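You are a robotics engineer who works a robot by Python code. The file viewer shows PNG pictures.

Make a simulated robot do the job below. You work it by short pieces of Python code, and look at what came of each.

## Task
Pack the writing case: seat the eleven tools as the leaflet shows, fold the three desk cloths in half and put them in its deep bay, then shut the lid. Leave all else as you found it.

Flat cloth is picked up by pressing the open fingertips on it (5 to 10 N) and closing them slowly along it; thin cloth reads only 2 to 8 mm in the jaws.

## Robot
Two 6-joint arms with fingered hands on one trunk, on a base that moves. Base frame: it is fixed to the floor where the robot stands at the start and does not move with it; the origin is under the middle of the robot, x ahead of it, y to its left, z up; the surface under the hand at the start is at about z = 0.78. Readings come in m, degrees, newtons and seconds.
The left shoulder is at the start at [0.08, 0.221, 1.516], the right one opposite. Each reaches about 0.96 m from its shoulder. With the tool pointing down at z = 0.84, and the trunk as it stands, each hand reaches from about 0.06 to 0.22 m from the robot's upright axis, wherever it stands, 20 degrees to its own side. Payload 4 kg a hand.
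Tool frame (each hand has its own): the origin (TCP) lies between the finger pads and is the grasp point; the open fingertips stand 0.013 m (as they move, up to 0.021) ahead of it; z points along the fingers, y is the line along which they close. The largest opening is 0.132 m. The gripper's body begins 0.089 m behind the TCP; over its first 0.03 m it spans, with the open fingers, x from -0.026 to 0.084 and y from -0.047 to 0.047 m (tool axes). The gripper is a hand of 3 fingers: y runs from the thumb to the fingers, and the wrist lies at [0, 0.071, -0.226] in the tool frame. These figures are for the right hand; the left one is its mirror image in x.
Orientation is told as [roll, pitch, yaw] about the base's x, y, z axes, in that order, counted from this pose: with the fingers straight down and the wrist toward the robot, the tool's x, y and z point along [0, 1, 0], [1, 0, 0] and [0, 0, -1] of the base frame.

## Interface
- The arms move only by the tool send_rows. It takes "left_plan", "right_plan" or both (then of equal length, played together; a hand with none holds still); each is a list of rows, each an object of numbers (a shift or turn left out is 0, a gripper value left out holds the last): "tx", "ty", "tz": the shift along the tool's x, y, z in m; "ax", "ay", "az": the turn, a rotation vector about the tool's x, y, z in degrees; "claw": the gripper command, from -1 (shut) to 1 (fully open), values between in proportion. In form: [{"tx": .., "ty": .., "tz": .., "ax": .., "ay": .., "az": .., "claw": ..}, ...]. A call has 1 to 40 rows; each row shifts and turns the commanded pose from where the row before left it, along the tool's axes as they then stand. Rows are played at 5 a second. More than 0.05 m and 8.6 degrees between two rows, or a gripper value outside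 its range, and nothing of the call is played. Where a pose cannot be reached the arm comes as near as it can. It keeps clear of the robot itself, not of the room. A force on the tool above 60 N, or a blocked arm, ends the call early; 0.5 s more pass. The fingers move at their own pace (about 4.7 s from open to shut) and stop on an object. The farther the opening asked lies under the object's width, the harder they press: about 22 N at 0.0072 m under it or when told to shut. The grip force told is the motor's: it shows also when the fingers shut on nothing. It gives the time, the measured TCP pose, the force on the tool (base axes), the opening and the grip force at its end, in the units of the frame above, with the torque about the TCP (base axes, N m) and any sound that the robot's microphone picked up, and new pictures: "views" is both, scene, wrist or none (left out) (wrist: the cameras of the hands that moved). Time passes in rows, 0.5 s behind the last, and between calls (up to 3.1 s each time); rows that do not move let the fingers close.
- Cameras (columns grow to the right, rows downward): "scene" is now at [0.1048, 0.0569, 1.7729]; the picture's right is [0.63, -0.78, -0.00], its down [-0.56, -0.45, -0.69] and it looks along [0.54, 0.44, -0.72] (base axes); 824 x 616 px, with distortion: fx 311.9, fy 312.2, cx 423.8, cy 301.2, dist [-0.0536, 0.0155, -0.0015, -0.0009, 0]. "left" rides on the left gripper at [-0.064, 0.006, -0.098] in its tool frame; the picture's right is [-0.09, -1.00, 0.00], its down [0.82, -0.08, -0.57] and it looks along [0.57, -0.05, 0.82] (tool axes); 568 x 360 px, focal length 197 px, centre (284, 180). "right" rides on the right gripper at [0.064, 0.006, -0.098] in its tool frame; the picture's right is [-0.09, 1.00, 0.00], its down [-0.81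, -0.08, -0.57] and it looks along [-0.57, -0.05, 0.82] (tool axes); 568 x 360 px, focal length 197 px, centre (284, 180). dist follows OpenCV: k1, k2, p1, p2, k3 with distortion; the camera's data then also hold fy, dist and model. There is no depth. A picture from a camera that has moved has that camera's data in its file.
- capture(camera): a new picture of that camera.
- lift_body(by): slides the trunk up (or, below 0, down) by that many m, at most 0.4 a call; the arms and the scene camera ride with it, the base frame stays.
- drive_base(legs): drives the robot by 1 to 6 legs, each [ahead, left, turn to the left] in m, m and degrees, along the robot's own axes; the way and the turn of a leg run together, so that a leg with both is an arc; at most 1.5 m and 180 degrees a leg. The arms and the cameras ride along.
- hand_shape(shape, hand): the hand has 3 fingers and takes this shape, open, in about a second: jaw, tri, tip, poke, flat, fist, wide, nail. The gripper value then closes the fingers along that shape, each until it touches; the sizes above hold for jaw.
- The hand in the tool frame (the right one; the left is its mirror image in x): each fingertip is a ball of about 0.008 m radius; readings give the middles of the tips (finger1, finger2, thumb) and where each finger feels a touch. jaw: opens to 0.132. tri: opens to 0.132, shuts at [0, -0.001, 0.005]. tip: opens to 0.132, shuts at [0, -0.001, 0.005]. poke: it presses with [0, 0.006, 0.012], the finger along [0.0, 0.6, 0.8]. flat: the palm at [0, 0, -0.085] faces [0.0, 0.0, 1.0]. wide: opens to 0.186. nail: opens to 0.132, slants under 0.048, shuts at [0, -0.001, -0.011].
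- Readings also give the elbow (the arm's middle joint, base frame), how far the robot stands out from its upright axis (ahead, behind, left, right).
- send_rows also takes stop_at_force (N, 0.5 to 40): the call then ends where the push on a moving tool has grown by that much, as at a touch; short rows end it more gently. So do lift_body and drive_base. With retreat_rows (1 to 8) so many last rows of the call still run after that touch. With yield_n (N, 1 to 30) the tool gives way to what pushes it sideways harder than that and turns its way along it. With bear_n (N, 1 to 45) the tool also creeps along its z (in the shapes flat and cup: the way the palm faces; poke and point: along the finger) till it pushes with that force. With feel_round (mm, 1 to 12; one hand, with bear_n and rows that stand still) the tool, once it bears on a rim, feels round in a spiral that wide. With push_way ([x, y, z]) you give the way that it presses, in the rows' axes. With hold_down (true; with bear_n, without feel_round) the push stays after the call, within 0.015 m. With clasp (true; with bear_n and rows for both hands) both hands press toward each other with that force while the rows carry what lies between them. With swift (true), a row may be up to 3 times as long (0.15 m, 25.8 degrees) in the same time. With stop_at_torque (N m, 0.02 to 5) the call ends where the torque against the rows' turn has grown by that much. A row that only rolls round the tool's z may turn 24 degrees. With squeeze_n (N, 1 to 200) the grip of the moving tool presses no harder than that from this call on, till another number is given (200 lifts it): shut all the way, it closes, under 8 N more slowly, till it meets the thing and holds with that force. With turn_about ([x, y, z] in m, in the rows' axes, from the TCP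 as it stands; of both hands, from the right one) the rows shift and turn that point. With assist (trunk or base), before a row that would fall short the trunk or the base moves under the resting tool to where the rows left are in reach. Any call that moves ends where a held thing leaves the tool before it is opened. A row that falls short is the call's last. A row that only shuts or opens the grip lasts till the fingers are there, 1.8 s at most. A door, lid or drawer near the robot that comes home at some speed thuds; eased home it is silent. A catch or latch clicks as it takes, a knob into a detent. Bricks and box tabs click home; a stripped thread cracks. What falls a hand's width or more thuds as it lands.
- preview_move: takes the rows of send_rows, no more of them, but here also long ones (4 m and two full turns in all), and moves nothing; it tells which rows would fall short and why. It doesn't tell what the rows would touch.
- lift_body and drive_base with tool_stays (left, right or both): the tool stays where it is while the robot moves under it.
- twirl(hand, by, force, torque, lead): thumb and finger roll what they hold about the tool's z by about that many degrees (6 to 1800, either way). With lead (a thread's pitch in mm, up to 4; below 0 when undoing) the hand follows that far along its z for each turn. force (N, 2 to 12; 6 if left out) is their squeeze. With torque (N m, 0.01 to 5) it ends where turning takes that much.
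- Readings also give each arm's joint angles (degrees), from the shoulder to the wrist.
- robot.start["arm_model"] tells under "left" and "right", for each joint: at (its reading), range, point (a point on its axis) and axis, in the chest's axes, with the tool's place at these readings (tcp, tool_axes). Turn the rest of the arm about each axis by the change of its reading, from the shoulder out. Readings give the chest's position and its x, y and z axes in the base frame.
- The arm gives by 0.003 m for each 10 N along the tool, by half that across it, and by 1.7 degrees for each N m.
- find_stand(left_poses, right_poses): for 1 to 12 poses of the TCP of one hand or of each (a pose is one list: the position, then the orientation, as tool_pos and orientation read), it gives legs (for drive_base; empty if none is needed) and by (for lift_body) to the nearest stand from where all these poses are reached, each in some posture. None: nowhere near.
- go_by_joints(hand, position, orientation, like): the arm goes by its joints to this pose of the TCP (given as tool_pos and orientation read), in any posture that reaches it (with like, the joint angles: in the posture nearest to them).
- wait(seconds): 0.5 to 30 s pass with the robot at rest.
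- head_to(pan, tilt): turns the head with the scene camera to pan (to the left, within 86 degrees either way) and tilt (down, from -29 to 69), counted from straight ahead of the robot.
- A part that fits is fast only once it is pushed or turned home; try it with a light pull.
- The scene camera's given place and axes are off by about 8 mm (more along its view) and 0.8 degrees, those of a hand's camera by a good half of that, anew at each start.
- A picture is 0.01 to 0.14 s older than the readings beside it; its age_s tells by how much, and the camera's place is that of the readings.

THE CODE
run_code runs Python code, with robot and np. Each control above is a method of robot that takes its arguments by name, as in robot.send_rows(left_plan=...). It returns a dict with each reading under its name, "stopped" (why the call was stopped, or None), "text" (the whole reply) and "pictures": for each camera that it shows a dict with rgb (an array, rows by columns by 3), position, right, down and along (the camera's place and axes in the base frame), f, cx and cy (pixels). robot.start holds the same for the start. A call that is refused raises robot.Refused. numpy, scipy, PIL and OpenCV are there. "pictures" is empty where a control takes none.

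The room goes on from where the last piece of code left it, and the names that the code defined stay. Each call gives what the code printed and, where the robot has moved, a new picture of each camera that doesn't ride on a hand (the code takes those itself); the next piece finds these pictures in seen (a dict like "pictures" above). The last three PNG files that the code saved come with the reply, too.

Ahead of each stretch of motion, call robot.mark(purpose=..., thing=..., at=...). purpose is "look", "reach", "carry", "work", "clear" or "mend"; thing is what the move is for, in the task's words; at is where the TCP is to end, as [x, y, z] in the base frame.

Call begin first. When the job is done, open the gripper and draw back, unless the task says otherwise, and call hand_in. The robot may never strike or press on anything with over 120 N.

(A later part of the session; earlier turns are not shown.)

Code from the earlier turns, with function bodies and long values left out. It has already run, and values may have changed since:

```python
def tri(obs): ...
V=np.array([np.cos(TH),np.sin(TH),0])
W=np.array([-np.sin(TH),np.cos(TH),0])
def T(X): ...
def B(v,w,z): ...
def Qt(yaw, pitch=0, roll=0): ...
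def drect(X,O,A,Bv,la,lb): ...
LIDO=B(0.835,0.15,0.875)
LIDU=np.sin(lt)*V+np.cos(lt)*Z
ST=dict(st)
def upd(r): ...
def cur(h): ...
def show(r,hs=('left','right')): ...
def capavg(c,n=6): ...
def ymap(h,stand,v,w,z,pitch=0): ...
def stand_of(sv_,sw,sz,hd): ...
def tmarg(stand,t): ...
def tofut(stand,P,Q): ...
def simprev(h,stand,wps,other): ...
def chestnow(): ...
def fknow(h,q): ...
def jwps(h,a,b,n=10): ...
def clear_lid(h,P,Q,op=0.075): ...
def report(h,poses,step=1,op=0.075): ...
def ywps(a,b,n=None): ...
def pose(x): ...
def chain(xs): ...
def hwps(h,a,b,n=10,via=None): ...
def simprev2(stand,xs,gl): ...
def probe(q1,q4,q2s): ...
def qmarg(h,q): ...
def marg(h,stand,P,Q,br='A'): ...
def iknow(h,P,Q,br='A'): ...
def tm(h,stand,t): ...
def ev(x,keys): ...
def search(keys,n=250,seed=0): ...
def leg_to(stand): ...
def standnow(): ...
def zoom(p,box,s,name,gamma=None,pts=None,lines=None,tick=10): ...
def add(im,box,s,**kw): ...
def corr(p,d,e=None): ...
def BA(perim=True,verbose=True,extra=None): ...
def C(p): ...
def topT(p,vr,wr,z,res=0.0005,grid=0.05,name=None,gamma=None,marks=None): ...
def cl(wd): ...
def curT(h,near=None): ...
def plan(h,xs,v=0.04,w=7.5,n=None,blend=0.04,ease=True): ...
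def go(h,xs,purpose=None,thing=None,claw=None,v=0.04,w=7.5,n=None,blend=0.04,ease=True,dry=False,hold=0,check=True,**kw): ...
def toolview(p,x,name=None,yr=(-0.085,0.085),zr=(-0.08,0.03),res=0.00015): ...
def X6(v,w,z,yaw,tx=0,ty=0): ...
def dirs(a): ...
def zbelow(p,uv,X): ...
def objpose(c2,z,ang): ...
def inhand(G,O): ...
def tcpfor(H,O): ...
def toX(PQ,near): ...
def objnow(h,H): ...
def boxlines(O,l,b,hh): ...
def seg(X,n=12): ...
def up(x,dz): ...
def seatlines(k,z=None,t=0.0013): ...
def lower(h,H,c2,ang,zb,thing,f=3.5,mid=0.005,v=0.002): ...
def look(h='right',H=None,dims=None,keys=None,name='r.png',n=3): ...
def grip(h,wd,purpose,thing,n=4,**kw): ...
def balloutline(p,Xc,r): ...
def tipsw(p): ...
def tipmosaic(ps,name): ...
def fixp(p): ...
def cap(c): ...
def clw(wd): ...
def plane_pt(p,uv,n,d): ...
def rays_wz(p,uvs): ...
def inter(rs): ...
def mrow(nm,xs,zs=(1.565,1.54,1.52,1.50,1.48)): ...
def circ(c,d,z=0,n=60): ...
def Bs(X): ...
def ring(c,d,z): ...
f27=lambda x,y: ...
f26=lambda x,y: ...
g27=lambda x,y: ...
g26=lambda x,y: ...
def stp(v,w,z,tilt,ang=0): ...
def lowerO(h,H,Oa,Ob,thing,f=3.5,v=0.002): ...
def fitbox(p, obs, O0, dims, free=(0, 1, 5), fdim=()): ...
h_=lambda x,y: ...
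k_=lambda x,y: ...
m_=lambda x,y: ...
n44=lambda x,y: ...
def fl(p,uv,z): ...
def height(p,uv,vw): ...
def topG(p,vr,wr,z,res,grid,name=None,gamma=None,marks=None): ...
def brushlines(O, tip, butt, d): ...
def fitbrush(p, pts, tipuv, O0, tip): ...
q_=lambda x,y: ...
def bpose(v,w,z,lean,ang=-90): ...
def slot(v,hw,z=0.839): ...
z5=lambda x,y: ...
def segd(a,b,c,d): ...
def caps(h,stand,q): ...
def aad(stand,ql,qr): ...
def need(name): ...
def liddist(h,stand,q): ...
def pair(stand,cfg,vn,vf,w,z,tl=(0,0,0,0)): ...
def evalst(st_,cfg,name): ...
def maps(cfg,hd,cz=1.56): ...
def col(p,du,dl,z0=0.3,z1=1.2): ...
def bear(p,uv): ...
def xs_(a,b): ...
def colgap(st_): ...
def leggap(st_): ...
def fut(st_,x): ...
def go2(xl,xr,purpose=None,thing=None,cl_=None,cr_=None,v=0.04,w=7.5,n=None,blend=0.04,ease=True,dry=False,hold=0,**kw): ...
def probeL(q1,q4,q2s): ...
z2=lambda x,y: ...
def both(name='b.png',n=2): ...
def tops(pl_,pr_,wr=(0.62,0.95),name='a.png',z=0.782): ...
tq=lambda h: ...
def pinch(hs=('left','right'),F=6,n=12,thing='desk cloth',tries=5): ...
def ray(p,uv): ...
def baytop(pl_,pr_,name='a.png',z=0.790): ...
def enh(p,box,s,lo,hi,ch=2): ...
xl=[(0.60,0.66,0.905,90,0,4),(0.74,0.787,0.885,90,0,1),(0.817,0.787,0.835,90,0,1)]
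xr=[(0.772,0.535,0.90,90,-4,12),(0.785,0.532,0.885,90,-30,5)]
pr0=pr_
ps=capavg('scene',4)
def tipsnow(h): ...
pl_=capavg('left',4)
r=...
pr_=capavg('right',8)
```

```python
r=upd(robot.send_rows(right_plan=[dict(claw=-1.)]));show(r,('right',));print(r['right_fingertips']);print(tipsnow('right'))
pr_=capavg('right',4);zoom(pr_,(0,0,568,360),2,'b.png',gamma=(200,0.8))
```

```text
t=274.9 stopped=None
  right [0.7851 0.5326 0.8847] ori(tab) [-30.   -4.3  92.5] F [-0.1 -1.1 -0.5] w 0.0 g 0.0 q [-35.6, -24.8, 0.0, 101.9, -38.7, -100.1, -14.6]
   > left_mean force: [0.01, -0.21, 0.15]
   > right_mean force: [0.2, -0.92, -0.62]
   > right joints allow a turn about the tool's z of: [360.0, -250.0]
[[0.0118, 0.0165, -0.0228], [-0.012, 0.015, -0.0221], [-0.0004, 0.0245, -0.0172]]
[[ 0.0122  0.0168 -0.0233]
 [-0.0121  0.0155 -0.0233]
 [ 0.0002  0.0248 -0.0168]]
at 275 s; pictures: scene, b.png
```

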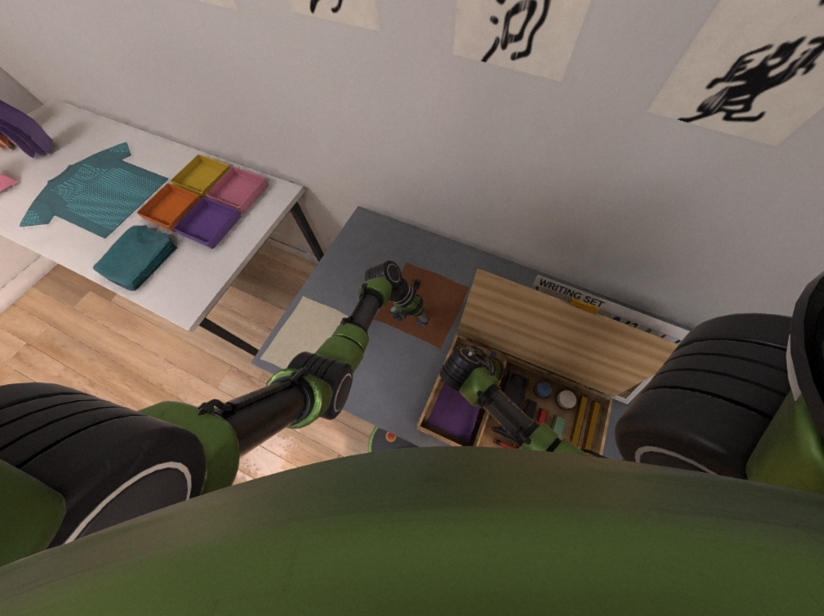

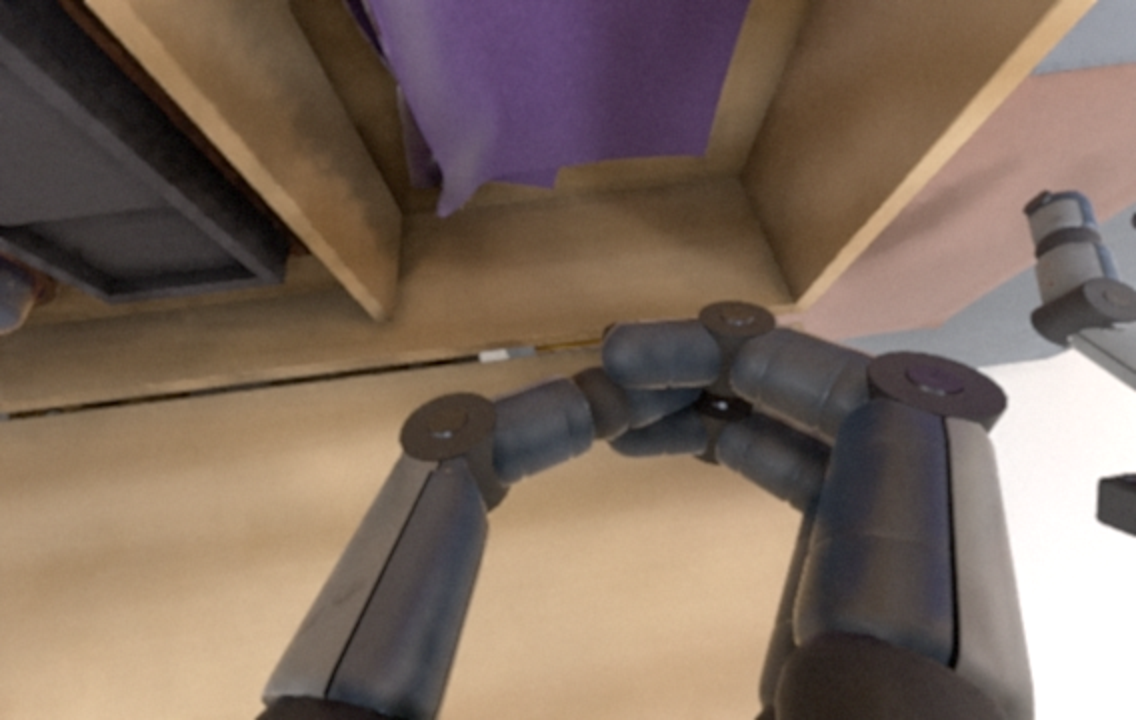

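```python
pc=C(pr_);P,Q=cur('right')
def onx(uv,x):
    o=Q.T@(pc['position']-P);d=Q.T@ray(pc,uv)[0];return (o+d*(x-o[0])/d[0]).round(4)
print('op .02: thumb tip',onx((254,173),0),'DIP',onx((235,188),0),'PIP',onx((170,221),0.010),' finger DIP',onx((351,148),0.0205),'PIP',onx((413,183),0.022),'tip',onx((318,148),0.012))
print('op .06: thumb tip',onx((224,174),0),'DIP',onx((202,190),0),'PIP',onx((136,233),0.010),' finger DIP',onx((388,146),0.0205),'PIP',onx((448,186),0.022),'tip',onx((350,146),0.012))
# corner of the under layer, two views
X,e=tri([(C(pr0),(531/2,305/2)),(pc,(553/2,187/2))]);print(T(X),e)
print(fl(pc,(553/2,187/2),0.7895),fl(C(pr0),(531/2,305/2),0.7895))
X,e=tri([(C(pr0),(441/2,320/2)),(pc,(440/2,217/2))]);print('ridge end',T(X),e)
topG(pc,(0.76,0.83),(0.45,0.63),0.7895,0.00015,0.01,'a.png',gamma=(150,0.8))
```

```text
op .02: thumb tip [ 0.     -0.0203  0.0025] DIP [ 0.     -0.0292 -0.0117] PIP [ 0.01   -0.0464 -0.0447]  finger DIP [ 0.0205  0.0322 -0.0146] PIP [ 0.022   0.0437 -0.0465] tip [0.012  0.0194 0.0054]
op .06: thumb tip [ 0.     -0.0396  0.0041] DIP [ 0.     -0.0484 -0.0113] PIP [ 0.01   -0.0573 -0.0499]  finger DIP [ 0.0205  0.0488 -0.0157] PIP [ 0.022   0.0531 -0.0493] tip [0.012  0.0376 0.0045]
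[0.8081 0.5341 0.7909] [array([0.2, 0. ]), array([-0.2, -0. ])]
[0.8093 0.5344 0.7895] [0.8087 0.5341 0.7895]
ridge end [0.795  0.4871 0.8151] [array([0.5, 0.1]), array([-0.6, -0.1])]
at 275 s; pictures: a.png
```

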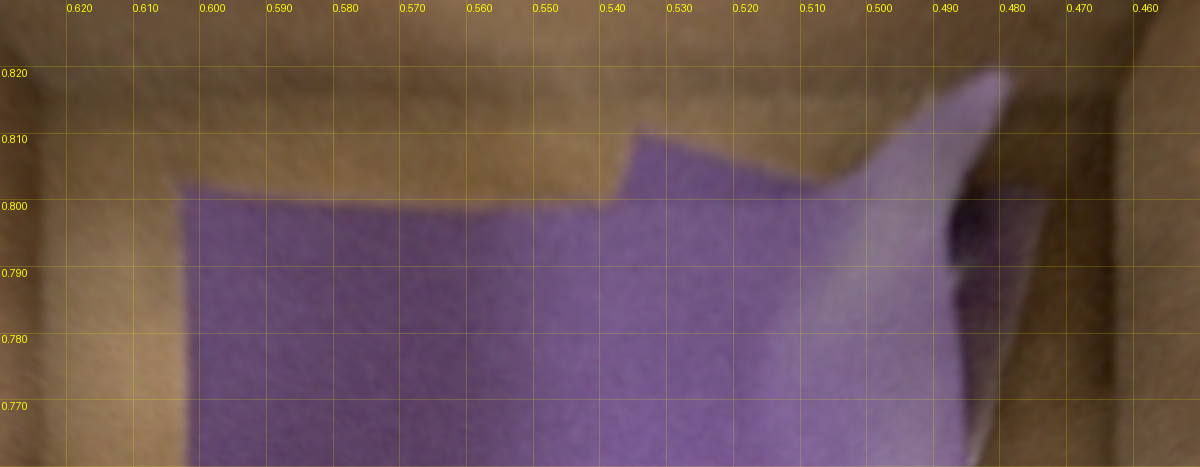

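```python
def jawS(op,h='right'):
    sx=1 if h=='right' else -1
    a=op/2+0.009;S=[]
    def chainS(pts,rs,k=3):
        for (p,r1),(q,r2) in zip(zip(pts[:-1],rs[:-1]),zip(pts[1:],rs[1:])):
            for t in np.linspace(0,1,k+1)[1:]: S.append((*(np.array(p)*(1-t)+np.array(q)*t),r1*(1-t)+r2*t))
    S.append((0,-a,0.0045,0.008))
    chainS([(0,-a,0.0045),(0,-a-0.0095,-0.0115),(0,-(0.0464+0.27*(op-0.02)),-0.0447-0.13*(op-0.02)),(0,-0.03,-0.095)],[0.008,0.009,0.013,0.014])
    for x in (0.012,-0.012):
        b=op/2+0.008;S.append((x,b,0.005,0.008))
        chainS([(x,b,0.005),(x,b+0.012,-0.015),(x,0.0437+0.235*(op-0.02),-0.047),(x,0.03,-0.095)],[0.008,0.0105,0.013,0.014])
    for y in (-0.035,0,0.035):
        for x in (-0.016,0.016):
            for z in (-0.1,-0.13): S.append((x,y,z,0.013))
    S+=[(sx*0.064,0.006,-0.11,0.024),(0,0.02,-0.16,0.045),(0,0.071,-0.226,0.06)]
    return np.array(S)
def dbox(X,lo,hi): 
    d=np.maximum(np.maximum(lo-X,X-hi),0);return np.linalg.norm(d,axis=1)
TM=np.array([V,W,[0,0,1.]])
def bayclear(P,Q,op,h='right',ridge=True,skip=4,zf=0.792):
    S=jawS(op,h);Xb=P+S[:,:3]@Q.T;X=Xb@TM.T;r=S[:,3]
    o={}
    o['back']=(dbox(X,np.array([0.8155,0.1,0.7]),np.array([0.824,0.63,0.8635]))-r).min()
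    o['left']=(dbox(X,np.array([0.528,0.622,0.7]),np.array([0.824,0.63,0.8635]))-r).min()
    o['front']=(dbox(X,np.array([0.528,0.1,0.7]),np.array([0.537,0.63,0.8635]))-r).min()
    o['div']=(dbox(X,np.array([0.528,0.455,0.7]),np.array([0.824,0.4635,0.849]))-r).min()
    o['lid']=(drect(Xb,LIDO,W,LIDU,.49,.32)-r).min()
    o['floor']=(X[skip:,2]-r[skip:]-zf).min()
    if ridge:
        a=np.array([0.795,0.489,0.808]);b=np.array([0.70,0.497,0.802]);t=np.clip((X-a)@(b-a)/((b-a)@(b-a)),0,1)
        o['ridge']=(np.linalg.norm(X-(a+t[:,None]*(b-a)),axis=1)-r-0.007).min()
    return o
def thumbpose(c,yaw,pi,ro,op):
    Q=Qt(yaw,pi,ro);return B(*c)-Q@np.array([0,-(op/2+0.009),0.0045]),Q
import itertools
for c in [(0.8045,0.528,0.798),(0.803,0.555,0.798),(0.801,0.575,0.798),(0.800,0.588,0.798)]:
    res=[]
    for yaw,pi,ro,op in itertools.product(range(40,131,10),range(-50,-9,5),range(-10,46,5),(0.01,0.02,0.03,0.045,0.06)):
        P,Q=thumbpose(c,yaw,pi,ro,op);o=bayclear(P,Q,op,ridge=c[1]<0.54)
        m=min(o['back']+0.001,o['left'],o['div'],o['lid']-0.01,o['floor'],o.get('ridge',1)+0.002)
        if m>0.003:
            d=Q.T@np.array([0,0,-1.]);res.append((np.degrees(np.arccos(d[2])),yaw,pi,ro,op,d.round(2),{k:round(v,4) for k,v in o.items()}))
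    res.sort(key=lambda x:x[0]);print(c,len(res))
    for x in res[:6]: print('  ',x)
```

```text
(0.8045, 0.528, 0.798) 38
   (np.float64(14.106044260566337), 100, -10, 10, 0.045, array([ 0.2 , -0.14,  0.97]), {'back': np.float64(0.0026), 'left': np.float64(0.0093), 'front': np.float64(0.1586), 'div': np.float64(0.0214), 'lid': np.float64(0.0245), 'floor': np.float64(0.0037), 'ridge': np.float64(0.0097)})
   (np.float64(17.963860129831367), 100, -10, 15, 0.045, array([ 0.22, -0.22,  0.95]), {'back': np.float64(0.0021), 'left': np.float64(0.0155), 'front': np.float64(0.1586), 'div': np.float64(0.0173), 'lid': np.float64(0.0237), 'floor': np.float64(0.0086), 'ridge': np.float64(0.0072)})
   (np.float64(21.09058117899913), 100, -15, 15, 0.03, array([ 0.3 , -0.2 ,  0.93]), {'back': np.float64(0.0026), 'left': np.float64(0.0257), 'front': np.float64(0.15), 'div': np.float64(0.0146), 'lid': np.float64(0.0302), 'floor': np.float64(0.0034), 'ridge': np.float64(0.0054)})
   (np.float64(21.09058117899913), 100, -15, 15, 0.045, array([ 0.3 , -0.2 ,  0.93]), {'back': np.float64(0.003), 'left': np.float64(0.0153), 'front': np.float64(0.1486), 'div': np.float64(0.0173), 'lid': np.float64(0.0323), 'floor': np.float64(0.0064), 'ridge': np.float64(0.0065)})
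   (np.float64(21.09058117899913), 110, -15, 15, 0.06, array([ 0.33, -0.15,  0.93]), {'back': np.float64(0.0023), 'left': np.float64(0.0038), 'front': np.float64(0.1427), 'div': np.float64(0.0209), 'lid': np.float64(0.033), 'floor': np.float64(0.0049), 'ridge': np.float64(0.0089)})
   (np.float64(22.268744495296882), 100, -10, 20, 0.06, array([ 0.23, -0.3 ,  0.93]), {'back': np.float64(0.0024), 'left': np.float64(0.0058), 'front': np.float64(0.1574), 'div': np.float64(0.0161), 'lid': np.float64(0.0248), 'floor': np.float64(0.018), 'ridge': np.float64(0.0059)})
(0.803, 0.555, 0.798) 135
   (np.float64(24.8142169045923), 100, -15, 20, 0.02, array([ 0.31, -0.28,  0.91]), {'back': np.float64(0.0026), 'left': np.float64(0.0118), 'front': np.float64(0.1498), 'div': np.float64(0.0354), 'lid': np.float64(0.0285), 'floor': np.float64(0.0042)})
   (np.float64(24.8142169045923), 100, -15, 20, 0.03, array([ 0.31, -0.28,  0.91]), {'back': np.float64(0.0045), 'left': np.float64(0.0054), 'front': np.float64(0.1487), 'div': np.float64(0.038), 'lid': np.float64(0.0301), 'floor': np.float64(0.007)})
   (np.float64(27.990890717782857), 100, -20, 20, 0.03, array([ 0.39, -0.26,  0.88]), {'back': np.float64(0.0045), 'left': np.float64(0.005), 'front': np.float64(0.1399), 'div': np.float64(0.038), 'lid': np.float64(0.038), 'floor': np.float64(0.0049)})
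   (np.float64(28.904555633054446), 100, -15, 25, 0.02, array([ 0.33, -0.36,  0.88]), {'back': np.float64(0.0034), 'left': np.float64(0.0183), 'front': np.float64(0.1501), 'div': np.float64(0.0295), 'lid': np.float64(0.0264), 'floor': np.float64(0.0069)})
   (np.float64(28.904555633054446), 100, -15, 25, 0.03, array([ 0.33, -0.36,  0.88]), {'back': np.float64(0.0044), 'left': np.float64(0.0102), 'front': np.float64(0.149), 'div': np.float64(0.0332), 'lid': np.float64(0.0281), 'floor': np.float64(0.0104)})
   (np.float64(31.608330582255988), 100, -20, 25, 0.02, array([ 0.41, -0.33,  0.85]), {'back': np.float64(0.0045), 'left': np.float64(0.0182), 'front': np.float64(0.1419), 'div': np.float64(0.0272), 'lid': np.float64(0.0339), 'floor': np.float64(0.005)})
(0.801, 0.575, 0.798) 76
   (np.float64(14.106044260566337), 90, -10, 10, 0.06, array([ 0.17, -0.17,  0.97]), {'back': np.float64(0.0065), 'left': np.float64(0.0072), 'front': np.float64(0.1609), 'div': np.float64(0.0711), 'lid': np.float64(0.0238), 'floor': np.float64(0.0086)})
   (np.float64(15.79322415135941), 80, -15, 5, 0.06, array([ 0.24, -0.13,  0.96]), {'back': np.float64(0.0065), 'left': np.float64(0.0105), 'front': np.float64(0.1593), 'div': np.float64(0.0759), 'lid': np.float64(0.0161), 'floor': np.float64(0.0045)})
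   (np.float64(17.963860129831367), 80, -15, 10, 0.06, array([ 0.23, -0.21,  0.95]), {'back': np.float64(0.0065), 'left': np.float64(0.0087), 'front': np.float64(0.1591), 'div': np.float64(0.0714), 'lid': np.float64(0.0153), 'floor': np.float64(0.011)})
   (np.float64(17.963860129831367), 90, -15, 10, 0.06, array([ 0.26, -0.17,  0.95]), {'back': np.float64(0.0065), 'left': np.float64(0.0057), 'front': np.float64(0.1504), 'div': np.float64(0.0711), 'lid': np.float64(0.0308), 'floor': np.float64(0.0073)})
   (np.float64(17.963860129831367), 90, -10, 15, 0.06, array([ 0.17, -0.25,  0.95]), {'back': np.float64(0.0065), 'left': np.float64(0.0069), 'front': np.float64(0.161), 'div': np.float64(0.0668), 'lid': np.float64(0.0236), 'floor': np.float64(0.0151)})
   (np.float64(20.5906716755268), 80, -20, 5, 0.06, array([ 0.32, -0.14,  0.94]), {'back': np.float64(0.0065), 'left': np.float64(0.0034), 'front': np.float64(0.1496), 'div': np.float64(0.0759), 'lid': np.float64(0.0226), 'floor': np.float64(0.0044)})
(0.8, 0.588, 0.798) 110
   (np.float64(11.168952812354856), 80, -10, 5, 0.06, array([ 0.16, -0.11,  0.98]), {'back': np.float64(0.0075), 'left': np.float64(0.0181), 'front': np.float64(0.1686), 'div': np.float64(0.0889), 'lid': np.float64(0.0182), 'floor': np.float64(0.0045)})
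   (np.float64(14.106044260566337), 80, -10, 10, 0.06, array([ 0.14, -0.2 ,  0.97]), {'back': np.float64(0.0075), 'left': np.float64(0.0186), 'front': np.float64(0.1688), 'div': np.float64(0.0844), 'lid': np.float64(0.0155), 'floor': np.float64(0.0111)})
   (np.float64(14.106044260566337), 90, -10, 10, 0.045, array([ 0.17, -0.17,  0.97]), {'back': np.float64(0.0075), 'left': np.float64(0.009), 'front': np.float64(0.1599), 'div': np.float64(0.0811), 'lid': np.float64(0.025), 'floor': np.float64(0.006)})
   (np.float64(14.106044260566337), 90, -10, 10, 0.06, array([ 0.17, -0.17,  0.97]), {'back': np.float64(0.0075), 'left': np.float64(0.0185), 'front': np.float64(0.1599), 'div': np.float64(0.0841), 'lid': np.float64(0.029), 'floor': np.float64(0.0086)})
   (np.float64(14.106044260566337), 100, -10, 10, 0.045, array([ 0.2 , -0.14,  0.97]), {'back': np.float64(0.0071), 'left': np.float64(0.005), 'front': np.float64(0.1542), 'div': np.float64(0.0814), 'lid': np.float64(0.0289), 'floor': np.float64(0.0037)})
   (np.float64(14.106044260566337), 100, -10, 10, 0.06, array([ 0.2 , -0.14,  0.97]), {'back': np.float64(0.0073), 'left': np.float64(0.0143), 'front': np.float64(0.153), 'div': np.float64(0.0844), 'lid': np.float64(0.0306), 'floor': np.float64(0.0058)})
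at 275 s; pictures: none, as the robot has not moved
```

```python
for op in (0.014,0.018,0.022):
  for c,ros in [((0.8045,0.529,0.7985),(20,24,28)),((0.8035,0.56,0.7985),(24,28)),((0.802,0.578,0.7985),(28,32,36)),((0.801,0.586,0.7985),(32,36,40,44))]:
    for ro in ros:
        P,Q=thumbpose(c,100,-17,ro,op);o=bayclear(P,Q,op,ridge=c[1]<0.54);m,q=marg('right',standnow(),P,Q)
        print(op,c[:2],ro,{k:float(round(v,4)) for k,v in o.items() if k!='front'},round(m))
```

```text
0.014 (0.8045, 0.529) 20 {'back': -0.0, 'left': 0.0417, 'div': 0.0078, 'lid': 0.0294, 'floor': 0.0023, 'ridge': 0.0013} 42
0.014 (0.8045, 0.529) 24 {'back': 0.0006, 'left': 0.0467, 'div': 0.0041, 'lid': 0.0275, 'floor': 0.0041, 'ridge': -0.0011} 41
0.014 (0.8045, 0.529) 28 {'back': 0.0012, 'left': 0.0519, 'div': 0.0007, 'lid': 0.0254, 'floor': 0.0058, 'ridge': -0.0034} 39
0.014 (0.8035, 0.56) 24 {'back': 0.0016, 'left': 0.0158, 'div': 0.0318, 'lid': 0.0285, 'floor': 0.0041} 43
0.014 (0.8035, 0.56) 28 {'back': 0.0022, 'left': 0.0209, 'div': 0.0245, 'lid': 0.0264, 'floor': 0.0058} 42
0.014 (0.802, 0.578) 28 {'back': 0.0037, 'left': 0.0029, 'div': 0.0395, 'lid': 0.0278, 'floor': 0.0058} 43
0.014 (0.802, 0.578) 32 {'back': 0.0033, 'left': 0.0062, 'div': 0.0324, 'lid': 0.0256, 'floor': 0.0075} 42
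0.014 (0.802, 0.578) 36 {'back': 0.0023, 'left': 0.009, 'div': 0.0256, 'lid': 0.0238, 'floor': 0.0089} 41
0.014 (0.801, 0.586) 32 {'back': 0.0043, 'left': -0.0018, 'div': 0.0397, 'lid': 0.0266, 'floor': 0.0075} 43
0.014 (0.801, 0.586) 36 {'back': 0.0033, 'left': 0.001, 'div': 0.0329, 'lid': 0.0248, 'floor': 0.0089} 42
0.014 (0.801, 0.586) 40 {'back': 0.0022, 'left': 0.0027, 'div': 0.0238, 'lid': 0.0234, 'floor': 0.007} 41
0.014 (0.801, 0.586) 44 {'back': 0.0011, 'left': 0.0042, 'div': 0.0147, 'lid': 0.0228, 'floor': 0.005} 41
0.018 (0.8045, 0.529) 20 {'back': 0.001, 'left': 0.039, 'div': 0.0089, 'lid': 0.03, 'floor': 0.0034, 'ridge': 0.0019} 42
0.018 (0.8045, 0.529) 24 {'back': 0.0017, 'left': 0.0441, 'div': 0.0051, 'lid': 0.0282, 'floor': 0.0054, 'ridge': -0.0006} 41
0.018 (0.8045, 0.529) 28 {'back': 0.0022, 'left': 0.0489, 'div': 0.0017, 'lid': 0.0262, 'floor': 0.0074, 'ridge': -0.003} 39
0.018 (0.8035, 0.56) 24 {'back': 0.0027, 'left': 0.0134, 'div': 0.0336, 'lid': 0.0292, 'floor': 0.0054} 43
0.018 (0.8035, 0.56) 28 {'back': 0.0032, 'left': 0.0179, 'div': 0.0264, 'lid': 0.0271, 'floor': 0.0074} 42
0.018 (0.802, 0.578) 28 {'back': 0.0047, 'left': -0.0001, 'div': 0.0414, 'lid': 0.0286, 'floor': 0.0074} 43
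0.018 (0.802, 0.578) 32 {'back': 0.0038, 'left': 0.0028, 'div': 0.0343, 'lid': 0.0264, 'floor': 0.0093} 42
0.018 (0.802, 0.578) 36 {'back': 0.0027, 'left': 0.0058, 'div': 0.0274, 'lid': 0.0245, 'floor': 0.0092} 41
0.018 (0.801, 0.586) 32 {'back': 0.0048, 'left': -0.0052, 'div': 0.0416, 'lid': 0.0274, 'floor': 0.0093} 43
0.018 (0.801, 0.586) 36 {'back': 0.0037, 'left': -0.0022, 'div': 0.0347, 'lid': 0.0255, 'floor': 0.0092} 42
0.018 (0.801, 0.586) 40 {'back': 0.0027, 'left': -0.0003, 'div': 0.0256, 'lid': 0.024, 'floor': 0.0073} 41
0.018 (0.801, 0.586) 44 {'back': 0.0016, 'left': 0.0014, 'div': 0.0164, 'lid': 0.0232, 'floor': 0.0053} 41
0.022 (0.8045, 0.529) 20 {'back': 0.0021, 'left': 0.0364, 'div': 0.0101, 'lid': 0.0307, 'floor': 0.0045, 'ridge': 0.0024} 42
0.022 (0.8045, 0.529) 24 {'back': 0.0029, 'left': 0.0416, 'div': 0.0061, 'lid': 0.0289, 'floor': 0.0068, 'ridge': -0.0001} 41
0.022 (0.8045, 0.529) 28 {'back': 0.0027, 'left': 0.0455, 'div': 0.0026, 'lid': 0.0269, 'floor': 0.009, 'ridge': -0.0025} 39
0.022 (0.8035, 0.56) 24 {'back': 0.0039, 'left': 0.0108, 'div': 0.0355, 'lid': 0.0299, 'floor': 0.0068} 43
0.022 (0.8035, 0.56) 28 {'back': 0.0037, 'left': 0.0145, 'div': 0.0282, 'lid': 0.0279, 'floor': 0.009} 42
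0.022 (0.802, 0.578) 28 {'back': 0.0052, 'left': -0.0035, 'div': 0.0433, 'lid': 0.0294, 'floor': 0.009} 44
0.022 (0.802, 0.578) 32 {'back': 0.0042, 'left': -0.0005, 'div': 0.0362, 'lid': 0.0272, 'floor': 0.0111} 42
0.022 (0.802, 0.578) 36 {'back': 0.0032, 'left': 0.0026, 'div': 0.0293, 'lid': 0.0252, 'floor': 0.0095} 41
0.022 (0.801, 0.586) 32 {'back': 0.0052, 'left': -0.0085, 'div': 0.0435, 'lid': 0.0282, 'floor': 0.0111} 43
0.022 (0.801, 0.586) 36 {'back': 0.0042, 'left': -0.0054, 'div': 0.0364, 'lid': 0.0262, 'floor': 0.0095} 42
0.022 (0.801, 0.586) 40 {'back': 0.0031, 'left': -0.0033, 'div': 0.0273, 'lid': 0.0246, 'floor': 0.0076} 41
0.022 (0.801, 0.586) 44 {'back': 0.002, 'left': -0.0015, 'div': 0.0182, 'lid': 0.0237, 'floor': 0.0056} 41
at 275 s; pictures: none, as the robot has not moved
```

```python
def tX(c,yaw,pi,ro,op): return toX(thumbpose(c,yaw,pi,ro,op),yaw)
robot.mark(purpose='mend',thing='purple desk cloth',at=[float(x) for x in thumbpose((0.8035,0.529,0.812),100,-18,21,0.02)[0]])
r=upd(robot.hand_shape(shape='jaw',hand='right'))
x1=(0.785,0.540,0.893,96,-23,10)
r=go('right',[x1],None,None,claw=cl(0.02),n=14)
print(ST['right_gripper_width'])
xs=[tX((0.795,0.533,0.85),100,-18,19,0.02),tX((0.8035,0.529,0.812),100,-18,21,0.02)]
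for P,Q in plan('right',xs,v=0.012): print(T(P).round(3),{k:float(round(v,4)) for k,v in bayclear(P,Q,max(0.02,ST['right_gripper_width'])).items() if k!='front'})
```

```text
t=279.0 stopped=None
  right [0.7846 0.5397 0.8923] ori(tab) [-24.2  -6.8  99.4] F [ 0.1 -1.6 -1.2] w 0.0188 g 0.0 q [-29.7, -26.4, 0.0, 106.4, -37.0, -94.6, -28.5]
   > right joints allow a turn about the tool's z of: [230.0, -120.0]
0.0188
[0.785 0.541 0.888] {'back': 0.0226, 'left': 0.0562, 'div': 0.0565, 'lid': 0.0346, 'floor': 0.0806, 'ridge': 0.0656}
[0.786 0.544 0.879] {'back': 0.0171, 'left': 0.0515, 'div': 0.0504, 'lid': 0.0324, 'floor': 0.0728, 'ridge': 0.0587}
[0.788 0.546 0.868] {'back': 0.0133, 'left': 0.0462, 'div': 0.0422, 'lid': 0.0312, 'floor': 0.0629, 'ridge': 0.051}
[0.789 0.548 0.857] {'back': 0.0102, 'left': 0.0419, 'div': 0.0326, 'lid': 0.0321, 'floor': 0.0525, 'ridge': 0.043}
[0.792 0.548 0.846] {'back': 0.0082, 'left': 0.0398, 'div': 0.023, 'lid': 0.0311, 'floor': 0.0419, 'ridge': 0.0337}
[0.794 0.546 0.835] {'back': 0.0059, 'left': 0.0399, 'div': 0.015, 'lid': 0.0303, 'floor': 0.0311, 'ridge': 0.0243}
[0.796 0.545 0.826] {'back': 0.0041, 'left': 0.0403, 'div': 0.0107, 'lid': 0.032, 'floor': 0.0225, 'ridge': 0.0161}
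[0.797 0.545 0.821] {'back': 0.003, 'left': 0.0404, 'div': 0.0097, 'lid': 0.0324, 'floor': 0.0176, 'ridge': 0.0117}
at 279 s; pictures: scene
```

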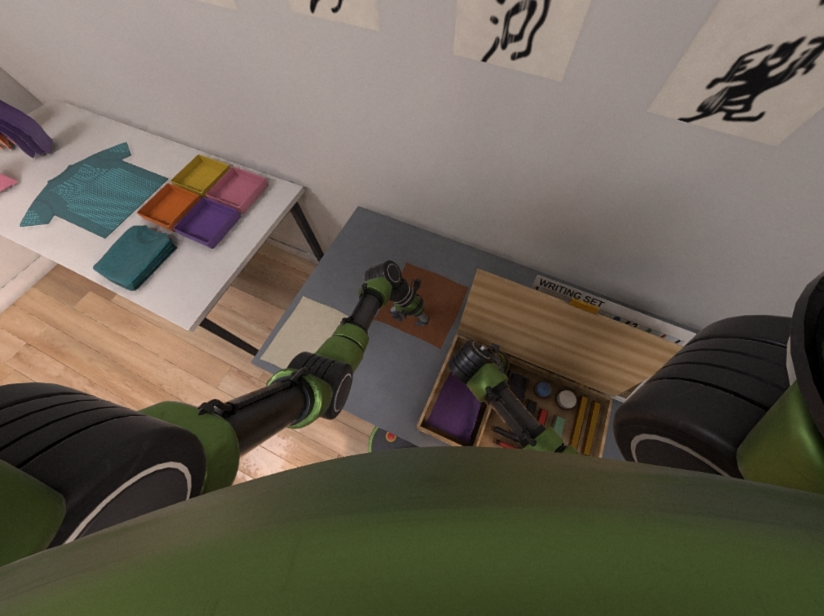

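```python
r=go('right',xs,'mend','purple desk cloth',claw=cl(0.02),v=0.014)
def thumbnow(h='right'):
    P,Q=cur(h);return T(P+Q@np.array(ST[h+'_fingertips'][2]))
print(thumbnow(),ST['right_fingertips'])
pr_=capavg('right',8);pc=C(pr_)
t=thumbnow();zoom(pc,(170,90,400,260),5,'b.png',gamma=(150,0.8),pts=[B(*t),B(t[0],t[1],0.7905)])
topG(pc,(0.76,0.83),(0.45,0.63),0.7905,0.00015,0.01,'a.png',gamma=(150,0.8))
```

```text
t=280.8 stopped=None
  right [0.7971 0.5447 0.8217] ori(tab) [-22.3 -16.2 106.3] F [-0.7 -0.8 -0.7] w 0.0188 g 0.1 q [-16.0, -25.0, 0.0, 94.2, -32.9, -69.2, -38.4]
   > right joints allow a turn about the tool's z of: [190.0, -80.0]
[0.8033 0.529  0.8131] [[0.012, 0.018, 0.0047], [-0.0118, 0.0188, 0.005], [0.0, -0.0185, 0.0039]]
at 281 s; pictures: scene, b.png, a.png
```

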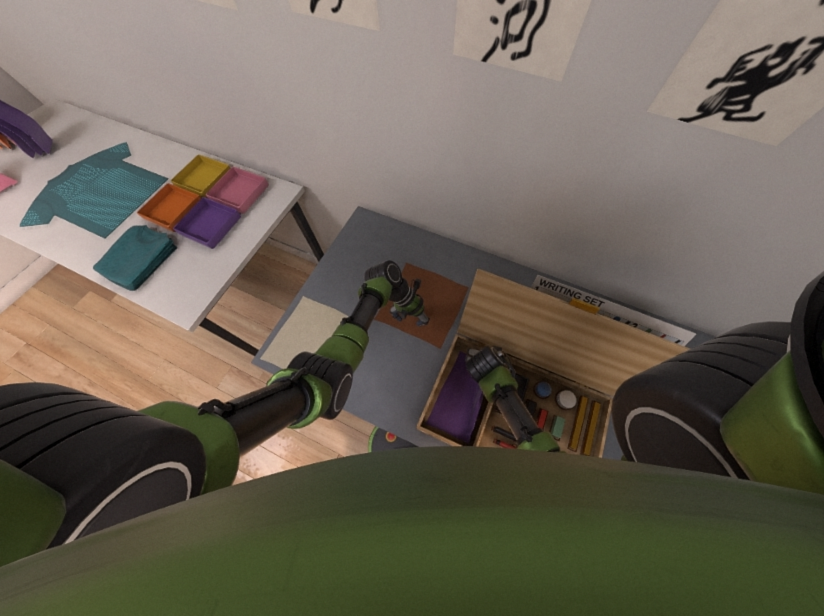

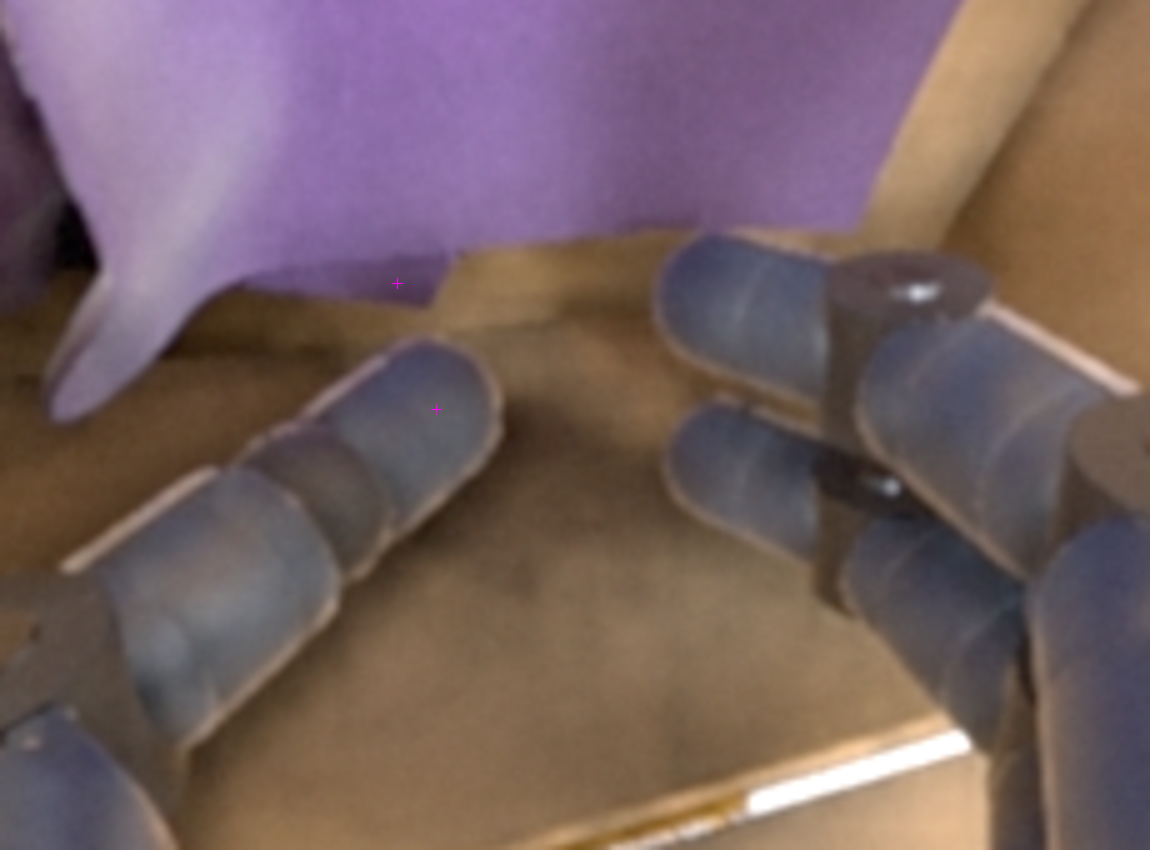

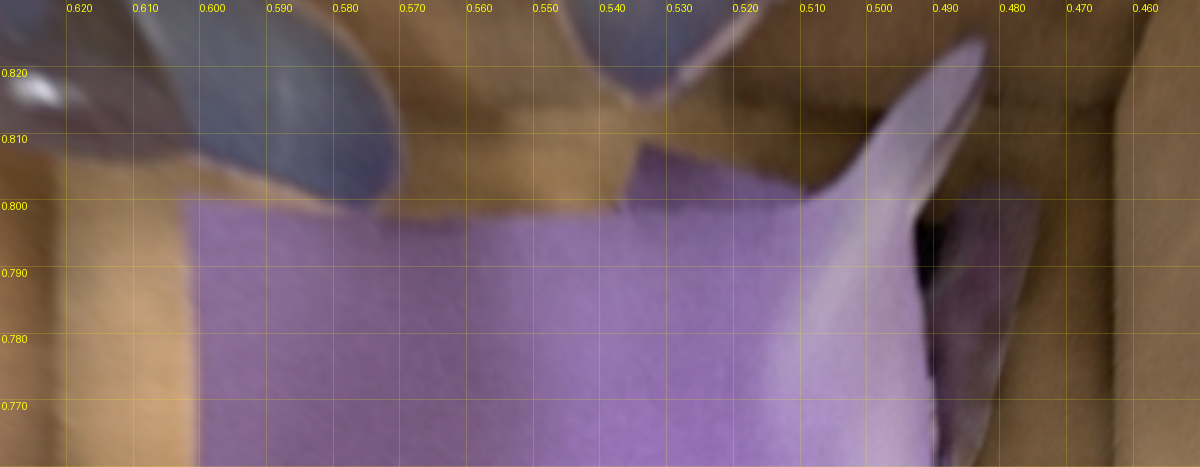

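```python
r=go('right',[tX((0.8038,0.529,0.7935),100,-18,21,0.019)],'mend','purple desk cloth',v=0.004,ease=False,stop_at_force=3)
t=thumbnow();print(t)
pr_=capavg('right',6);pc=C(pr_);zoom(pc,(170,90,400,260),5,'b.png',gamma=(150,0.8),pts=[B(*t)])
```

```text
t=282.4 stopped=stopped in row 5 (right hand): the force on the tool changed by as much as was asked; the commanded pose now lies on the row's line, as far along as the tool got
  right [0.7982 0.545  0.8091] ori(tab) [-22.2 -16.2 106.8] F [-0.2 -0.9  0.7] w 0.0188 g 0.1 q [-15.6, -24.0, 0.0, 91.3, -33.4, -67.2, -38.0]
   > right_touch: [-, -, [0.005, -0.02, 0.015]]
   > right joints allow a turn about the tool's z of: [210.0, -80.0]
   > stopped in row 5 (right hand): the force on the tool changed by as much as was asked; the commanded pose now lies on the row's line, as far along as the tool got
[0.8045 0.5294 0.8005]
at 282 s; pictures: scene, b.png
```

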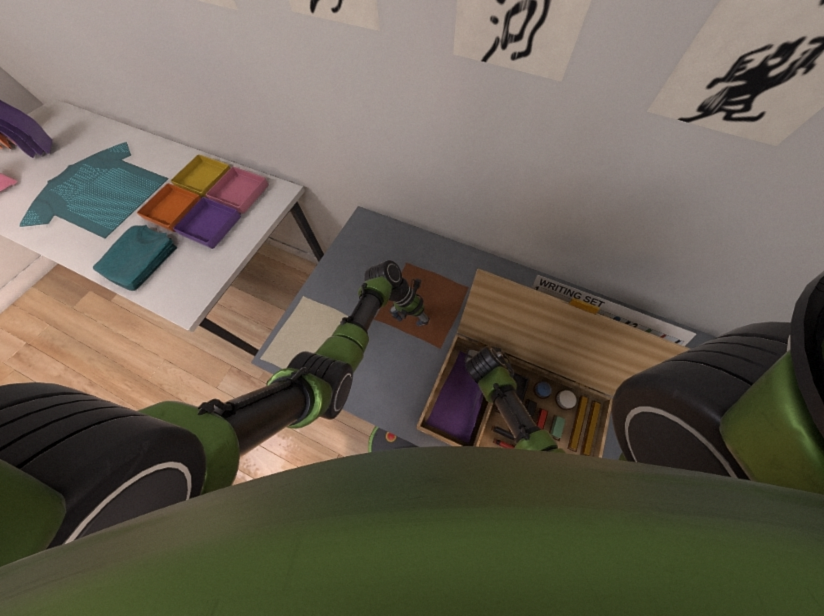

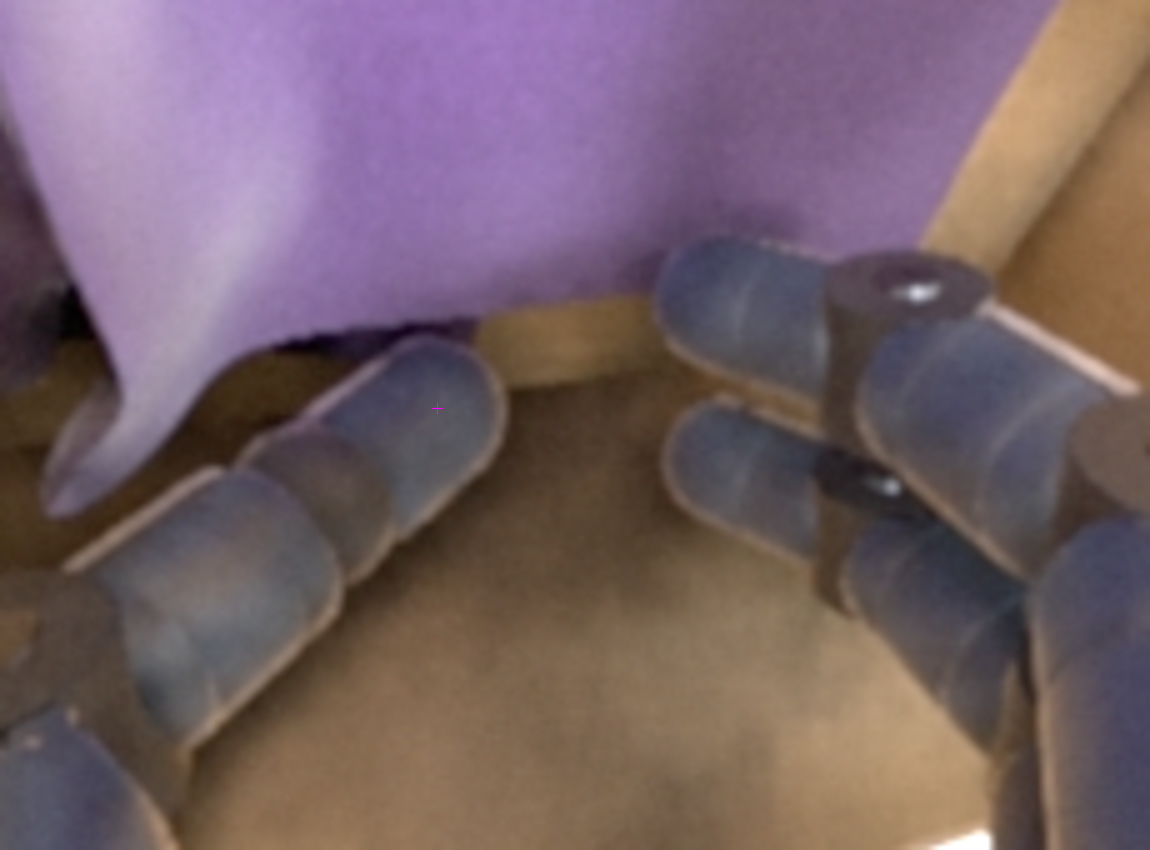

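```python
P,Q=cur('right');print('touch at',T(P+Q@np.array([0.005,-0.02,0.015])))
xs=[tX((0.8042,0.5295,0.7988),100,-17,22,0.019),tX((0.8038,0.547,0.7984),100,-16,28,0.019)]
r=go('right',xs,'mend','purple desk cloth',v=0.004,w=2,blend=0.001)
t=thumbnow();print(t)
pr_=capavg('right',6);pc=C(pr_);zoom(pc,(170,90,400,260),5,'b.png',gamma=(150,0.8),pts=[B(*t)])
topG(pc,(0.74,0.83),(0.45,0.63),0.7905,0.00015,0.01,'a.png',gamma=(150,0.8))
```

```text
touch at [0.8035 0.5311 0.7884]
t=284.4 stopped=None
  right [0.7968 0.5606 0.8106] ori(tab) [-22.3 -23.5 108.6] F [-0.1 -2.5  3.9] w 0.0191 g 0.0 q [-10.8, -24.4, 0.0, 91.7, -26.9, -60.2, -44.5]
   > right_touch: [-, -, [0.0053, -0.02, 0.0154]]
   > right joints allow a turn about the tool's z of: [230.0, -70.0]
[0.8031 0.5464 0.7999]
at 284 s; pictures: scene, b.png, a.png
```

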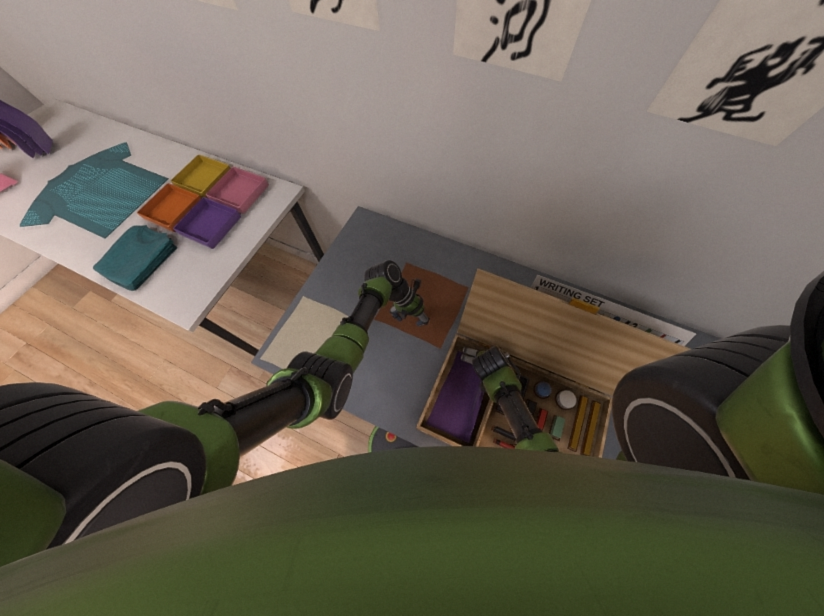

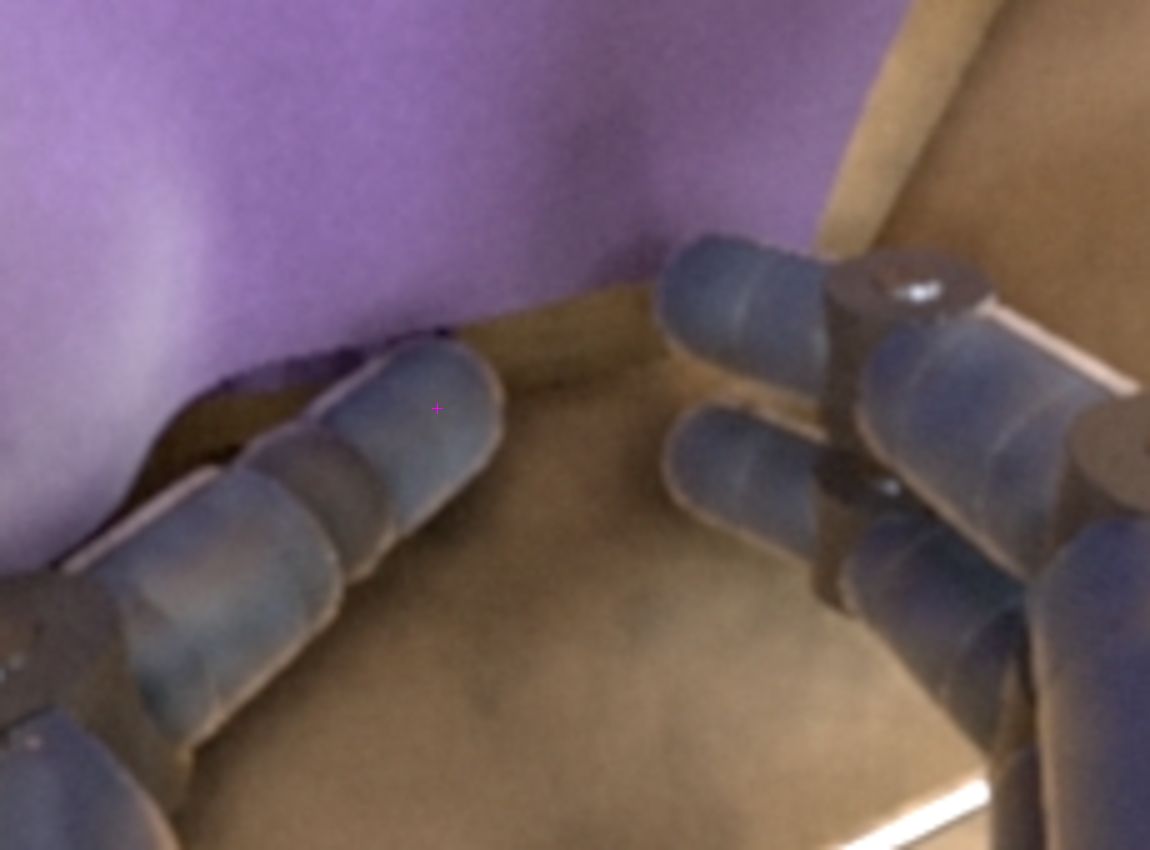

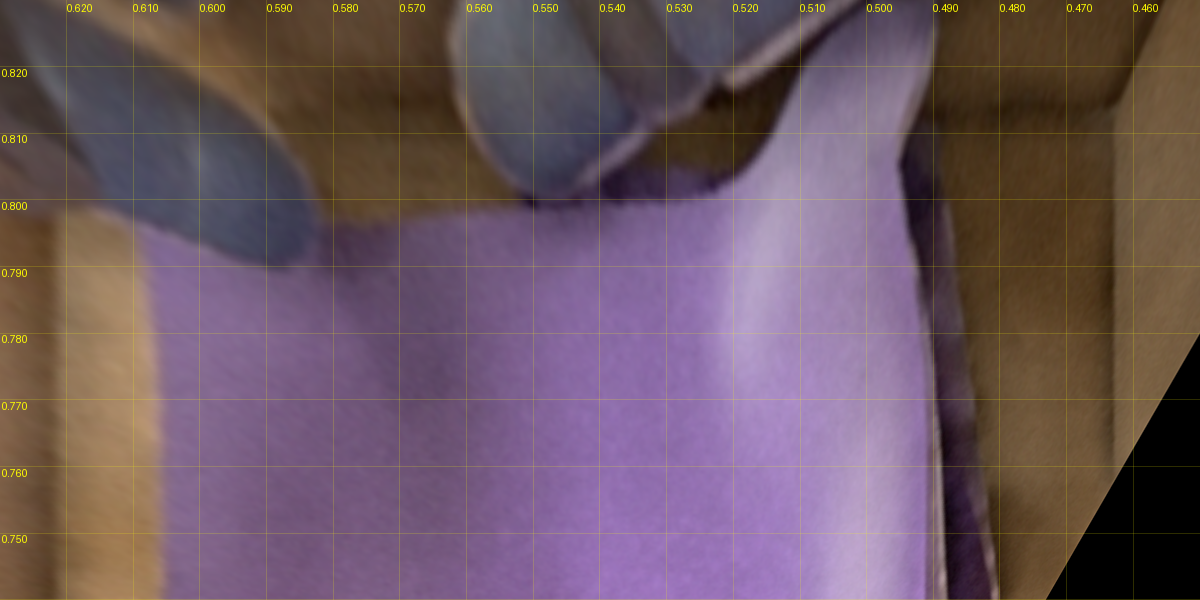

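```python
xs=[tX((0.8035,0.565,0.7982),100,-15.5,33,0.019),tX((0.8028,0.5815,0.7982),100,-15,38,0.019)]
for P,Q in plan('right',xs,v=0.005,w=2,blend=0.004): print(T(P).round(3),{k:float(round(v,4)) for k,v in bayclear(P,Q,0.019,ridge=False).items() if k!='front'})
# keep the press: rows start from the commanded pose, which lies 1.5 mm under the measured one
xs=[np.r_[x[:2],x[2]+0.0015,x[3:]] for x in xs]
r=go('right',xs,'mend','purple desk cloth',v=0.005,w=2,blend=0.004)
t=thumbnow();print(t)
pr_=capavg('right',6);pc=C(pr_);zoom(pc,(100,30,400,260),4,'b.png',gamma=(150,0.8),pts=[B(*t)])
topG(pc,(0.70,0.83),(0.45,0.63),0.7905,0.00015,0.01,'a.png',gamma=(150,0.8));ps=capavg('scene',8);enh(ps,(410,325,510,455),8,5,130).save('c.png')
```

```text
[0.797 0.563 0.811] {'back': 0.0028, 'left': 0.0285, 'div': 0.0191, 'lid': 0.0257, 'floor': 0.0093}
[0.797 0.567 0.811] {'back': 0.0024, 'left': 0.0251, 'div': 0.0195, 'lid': 0.0248, 'floor': 0.0096}
[0.797 0.572 0.811] {'back': 0.002, 'left': 0.0208, 'div': 0.0204, 'lid': 0.0237, 'floor': 0.01}
[0.797 0.577 0.811] {'back': 0.0015, 'left': 0.0165, 'div': 0.0218, 'lid': 0.0226, 'floor': 0.0104}
[0.796 0.582 0.811] {'back': 0.0012, 'left': 0.0124, 'div': 0.0234, 'lid': 0.0218, 'floor': 0.0098}
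[0.796 0.587 0.811] {'back': 0.001, 'left': 0.0082, 'div': 0.0253, 'lid': 0.0211, 'floor': 0.009}
[0.796 0.591 0.812] {'back': 0.0008, 'left': 0.0048, 'div': 0.0271, 'lid': 0.0206, 'floor': 0.0084}
[0.796 0.593 0.812] {'back': 0.0007, 'left': 0.0026, 'div': 0.0282, 'lid': 0.0204, 'floor': 0.008}
t=286.6 stopped=None
  right [0.796  0.5925 0.8123] ori(tab) [-25.1 -32.7 112.9] F [-0.5 -2.3  2.1] w 0.0197 g 0.0 q [-7.7, -23.9, 0.0, 89.9, -18.1, -50.9, -51.3]
   > right_touch: [-, -, [0.0056, -0.0196, 0.0154]]
   > right joints allow a turn about the tool's z of: [280.0, -50.0]
[0.8029 0.5806 0.7993]
at 287 s; pictures: scene, b.png, a.png, c.png
```

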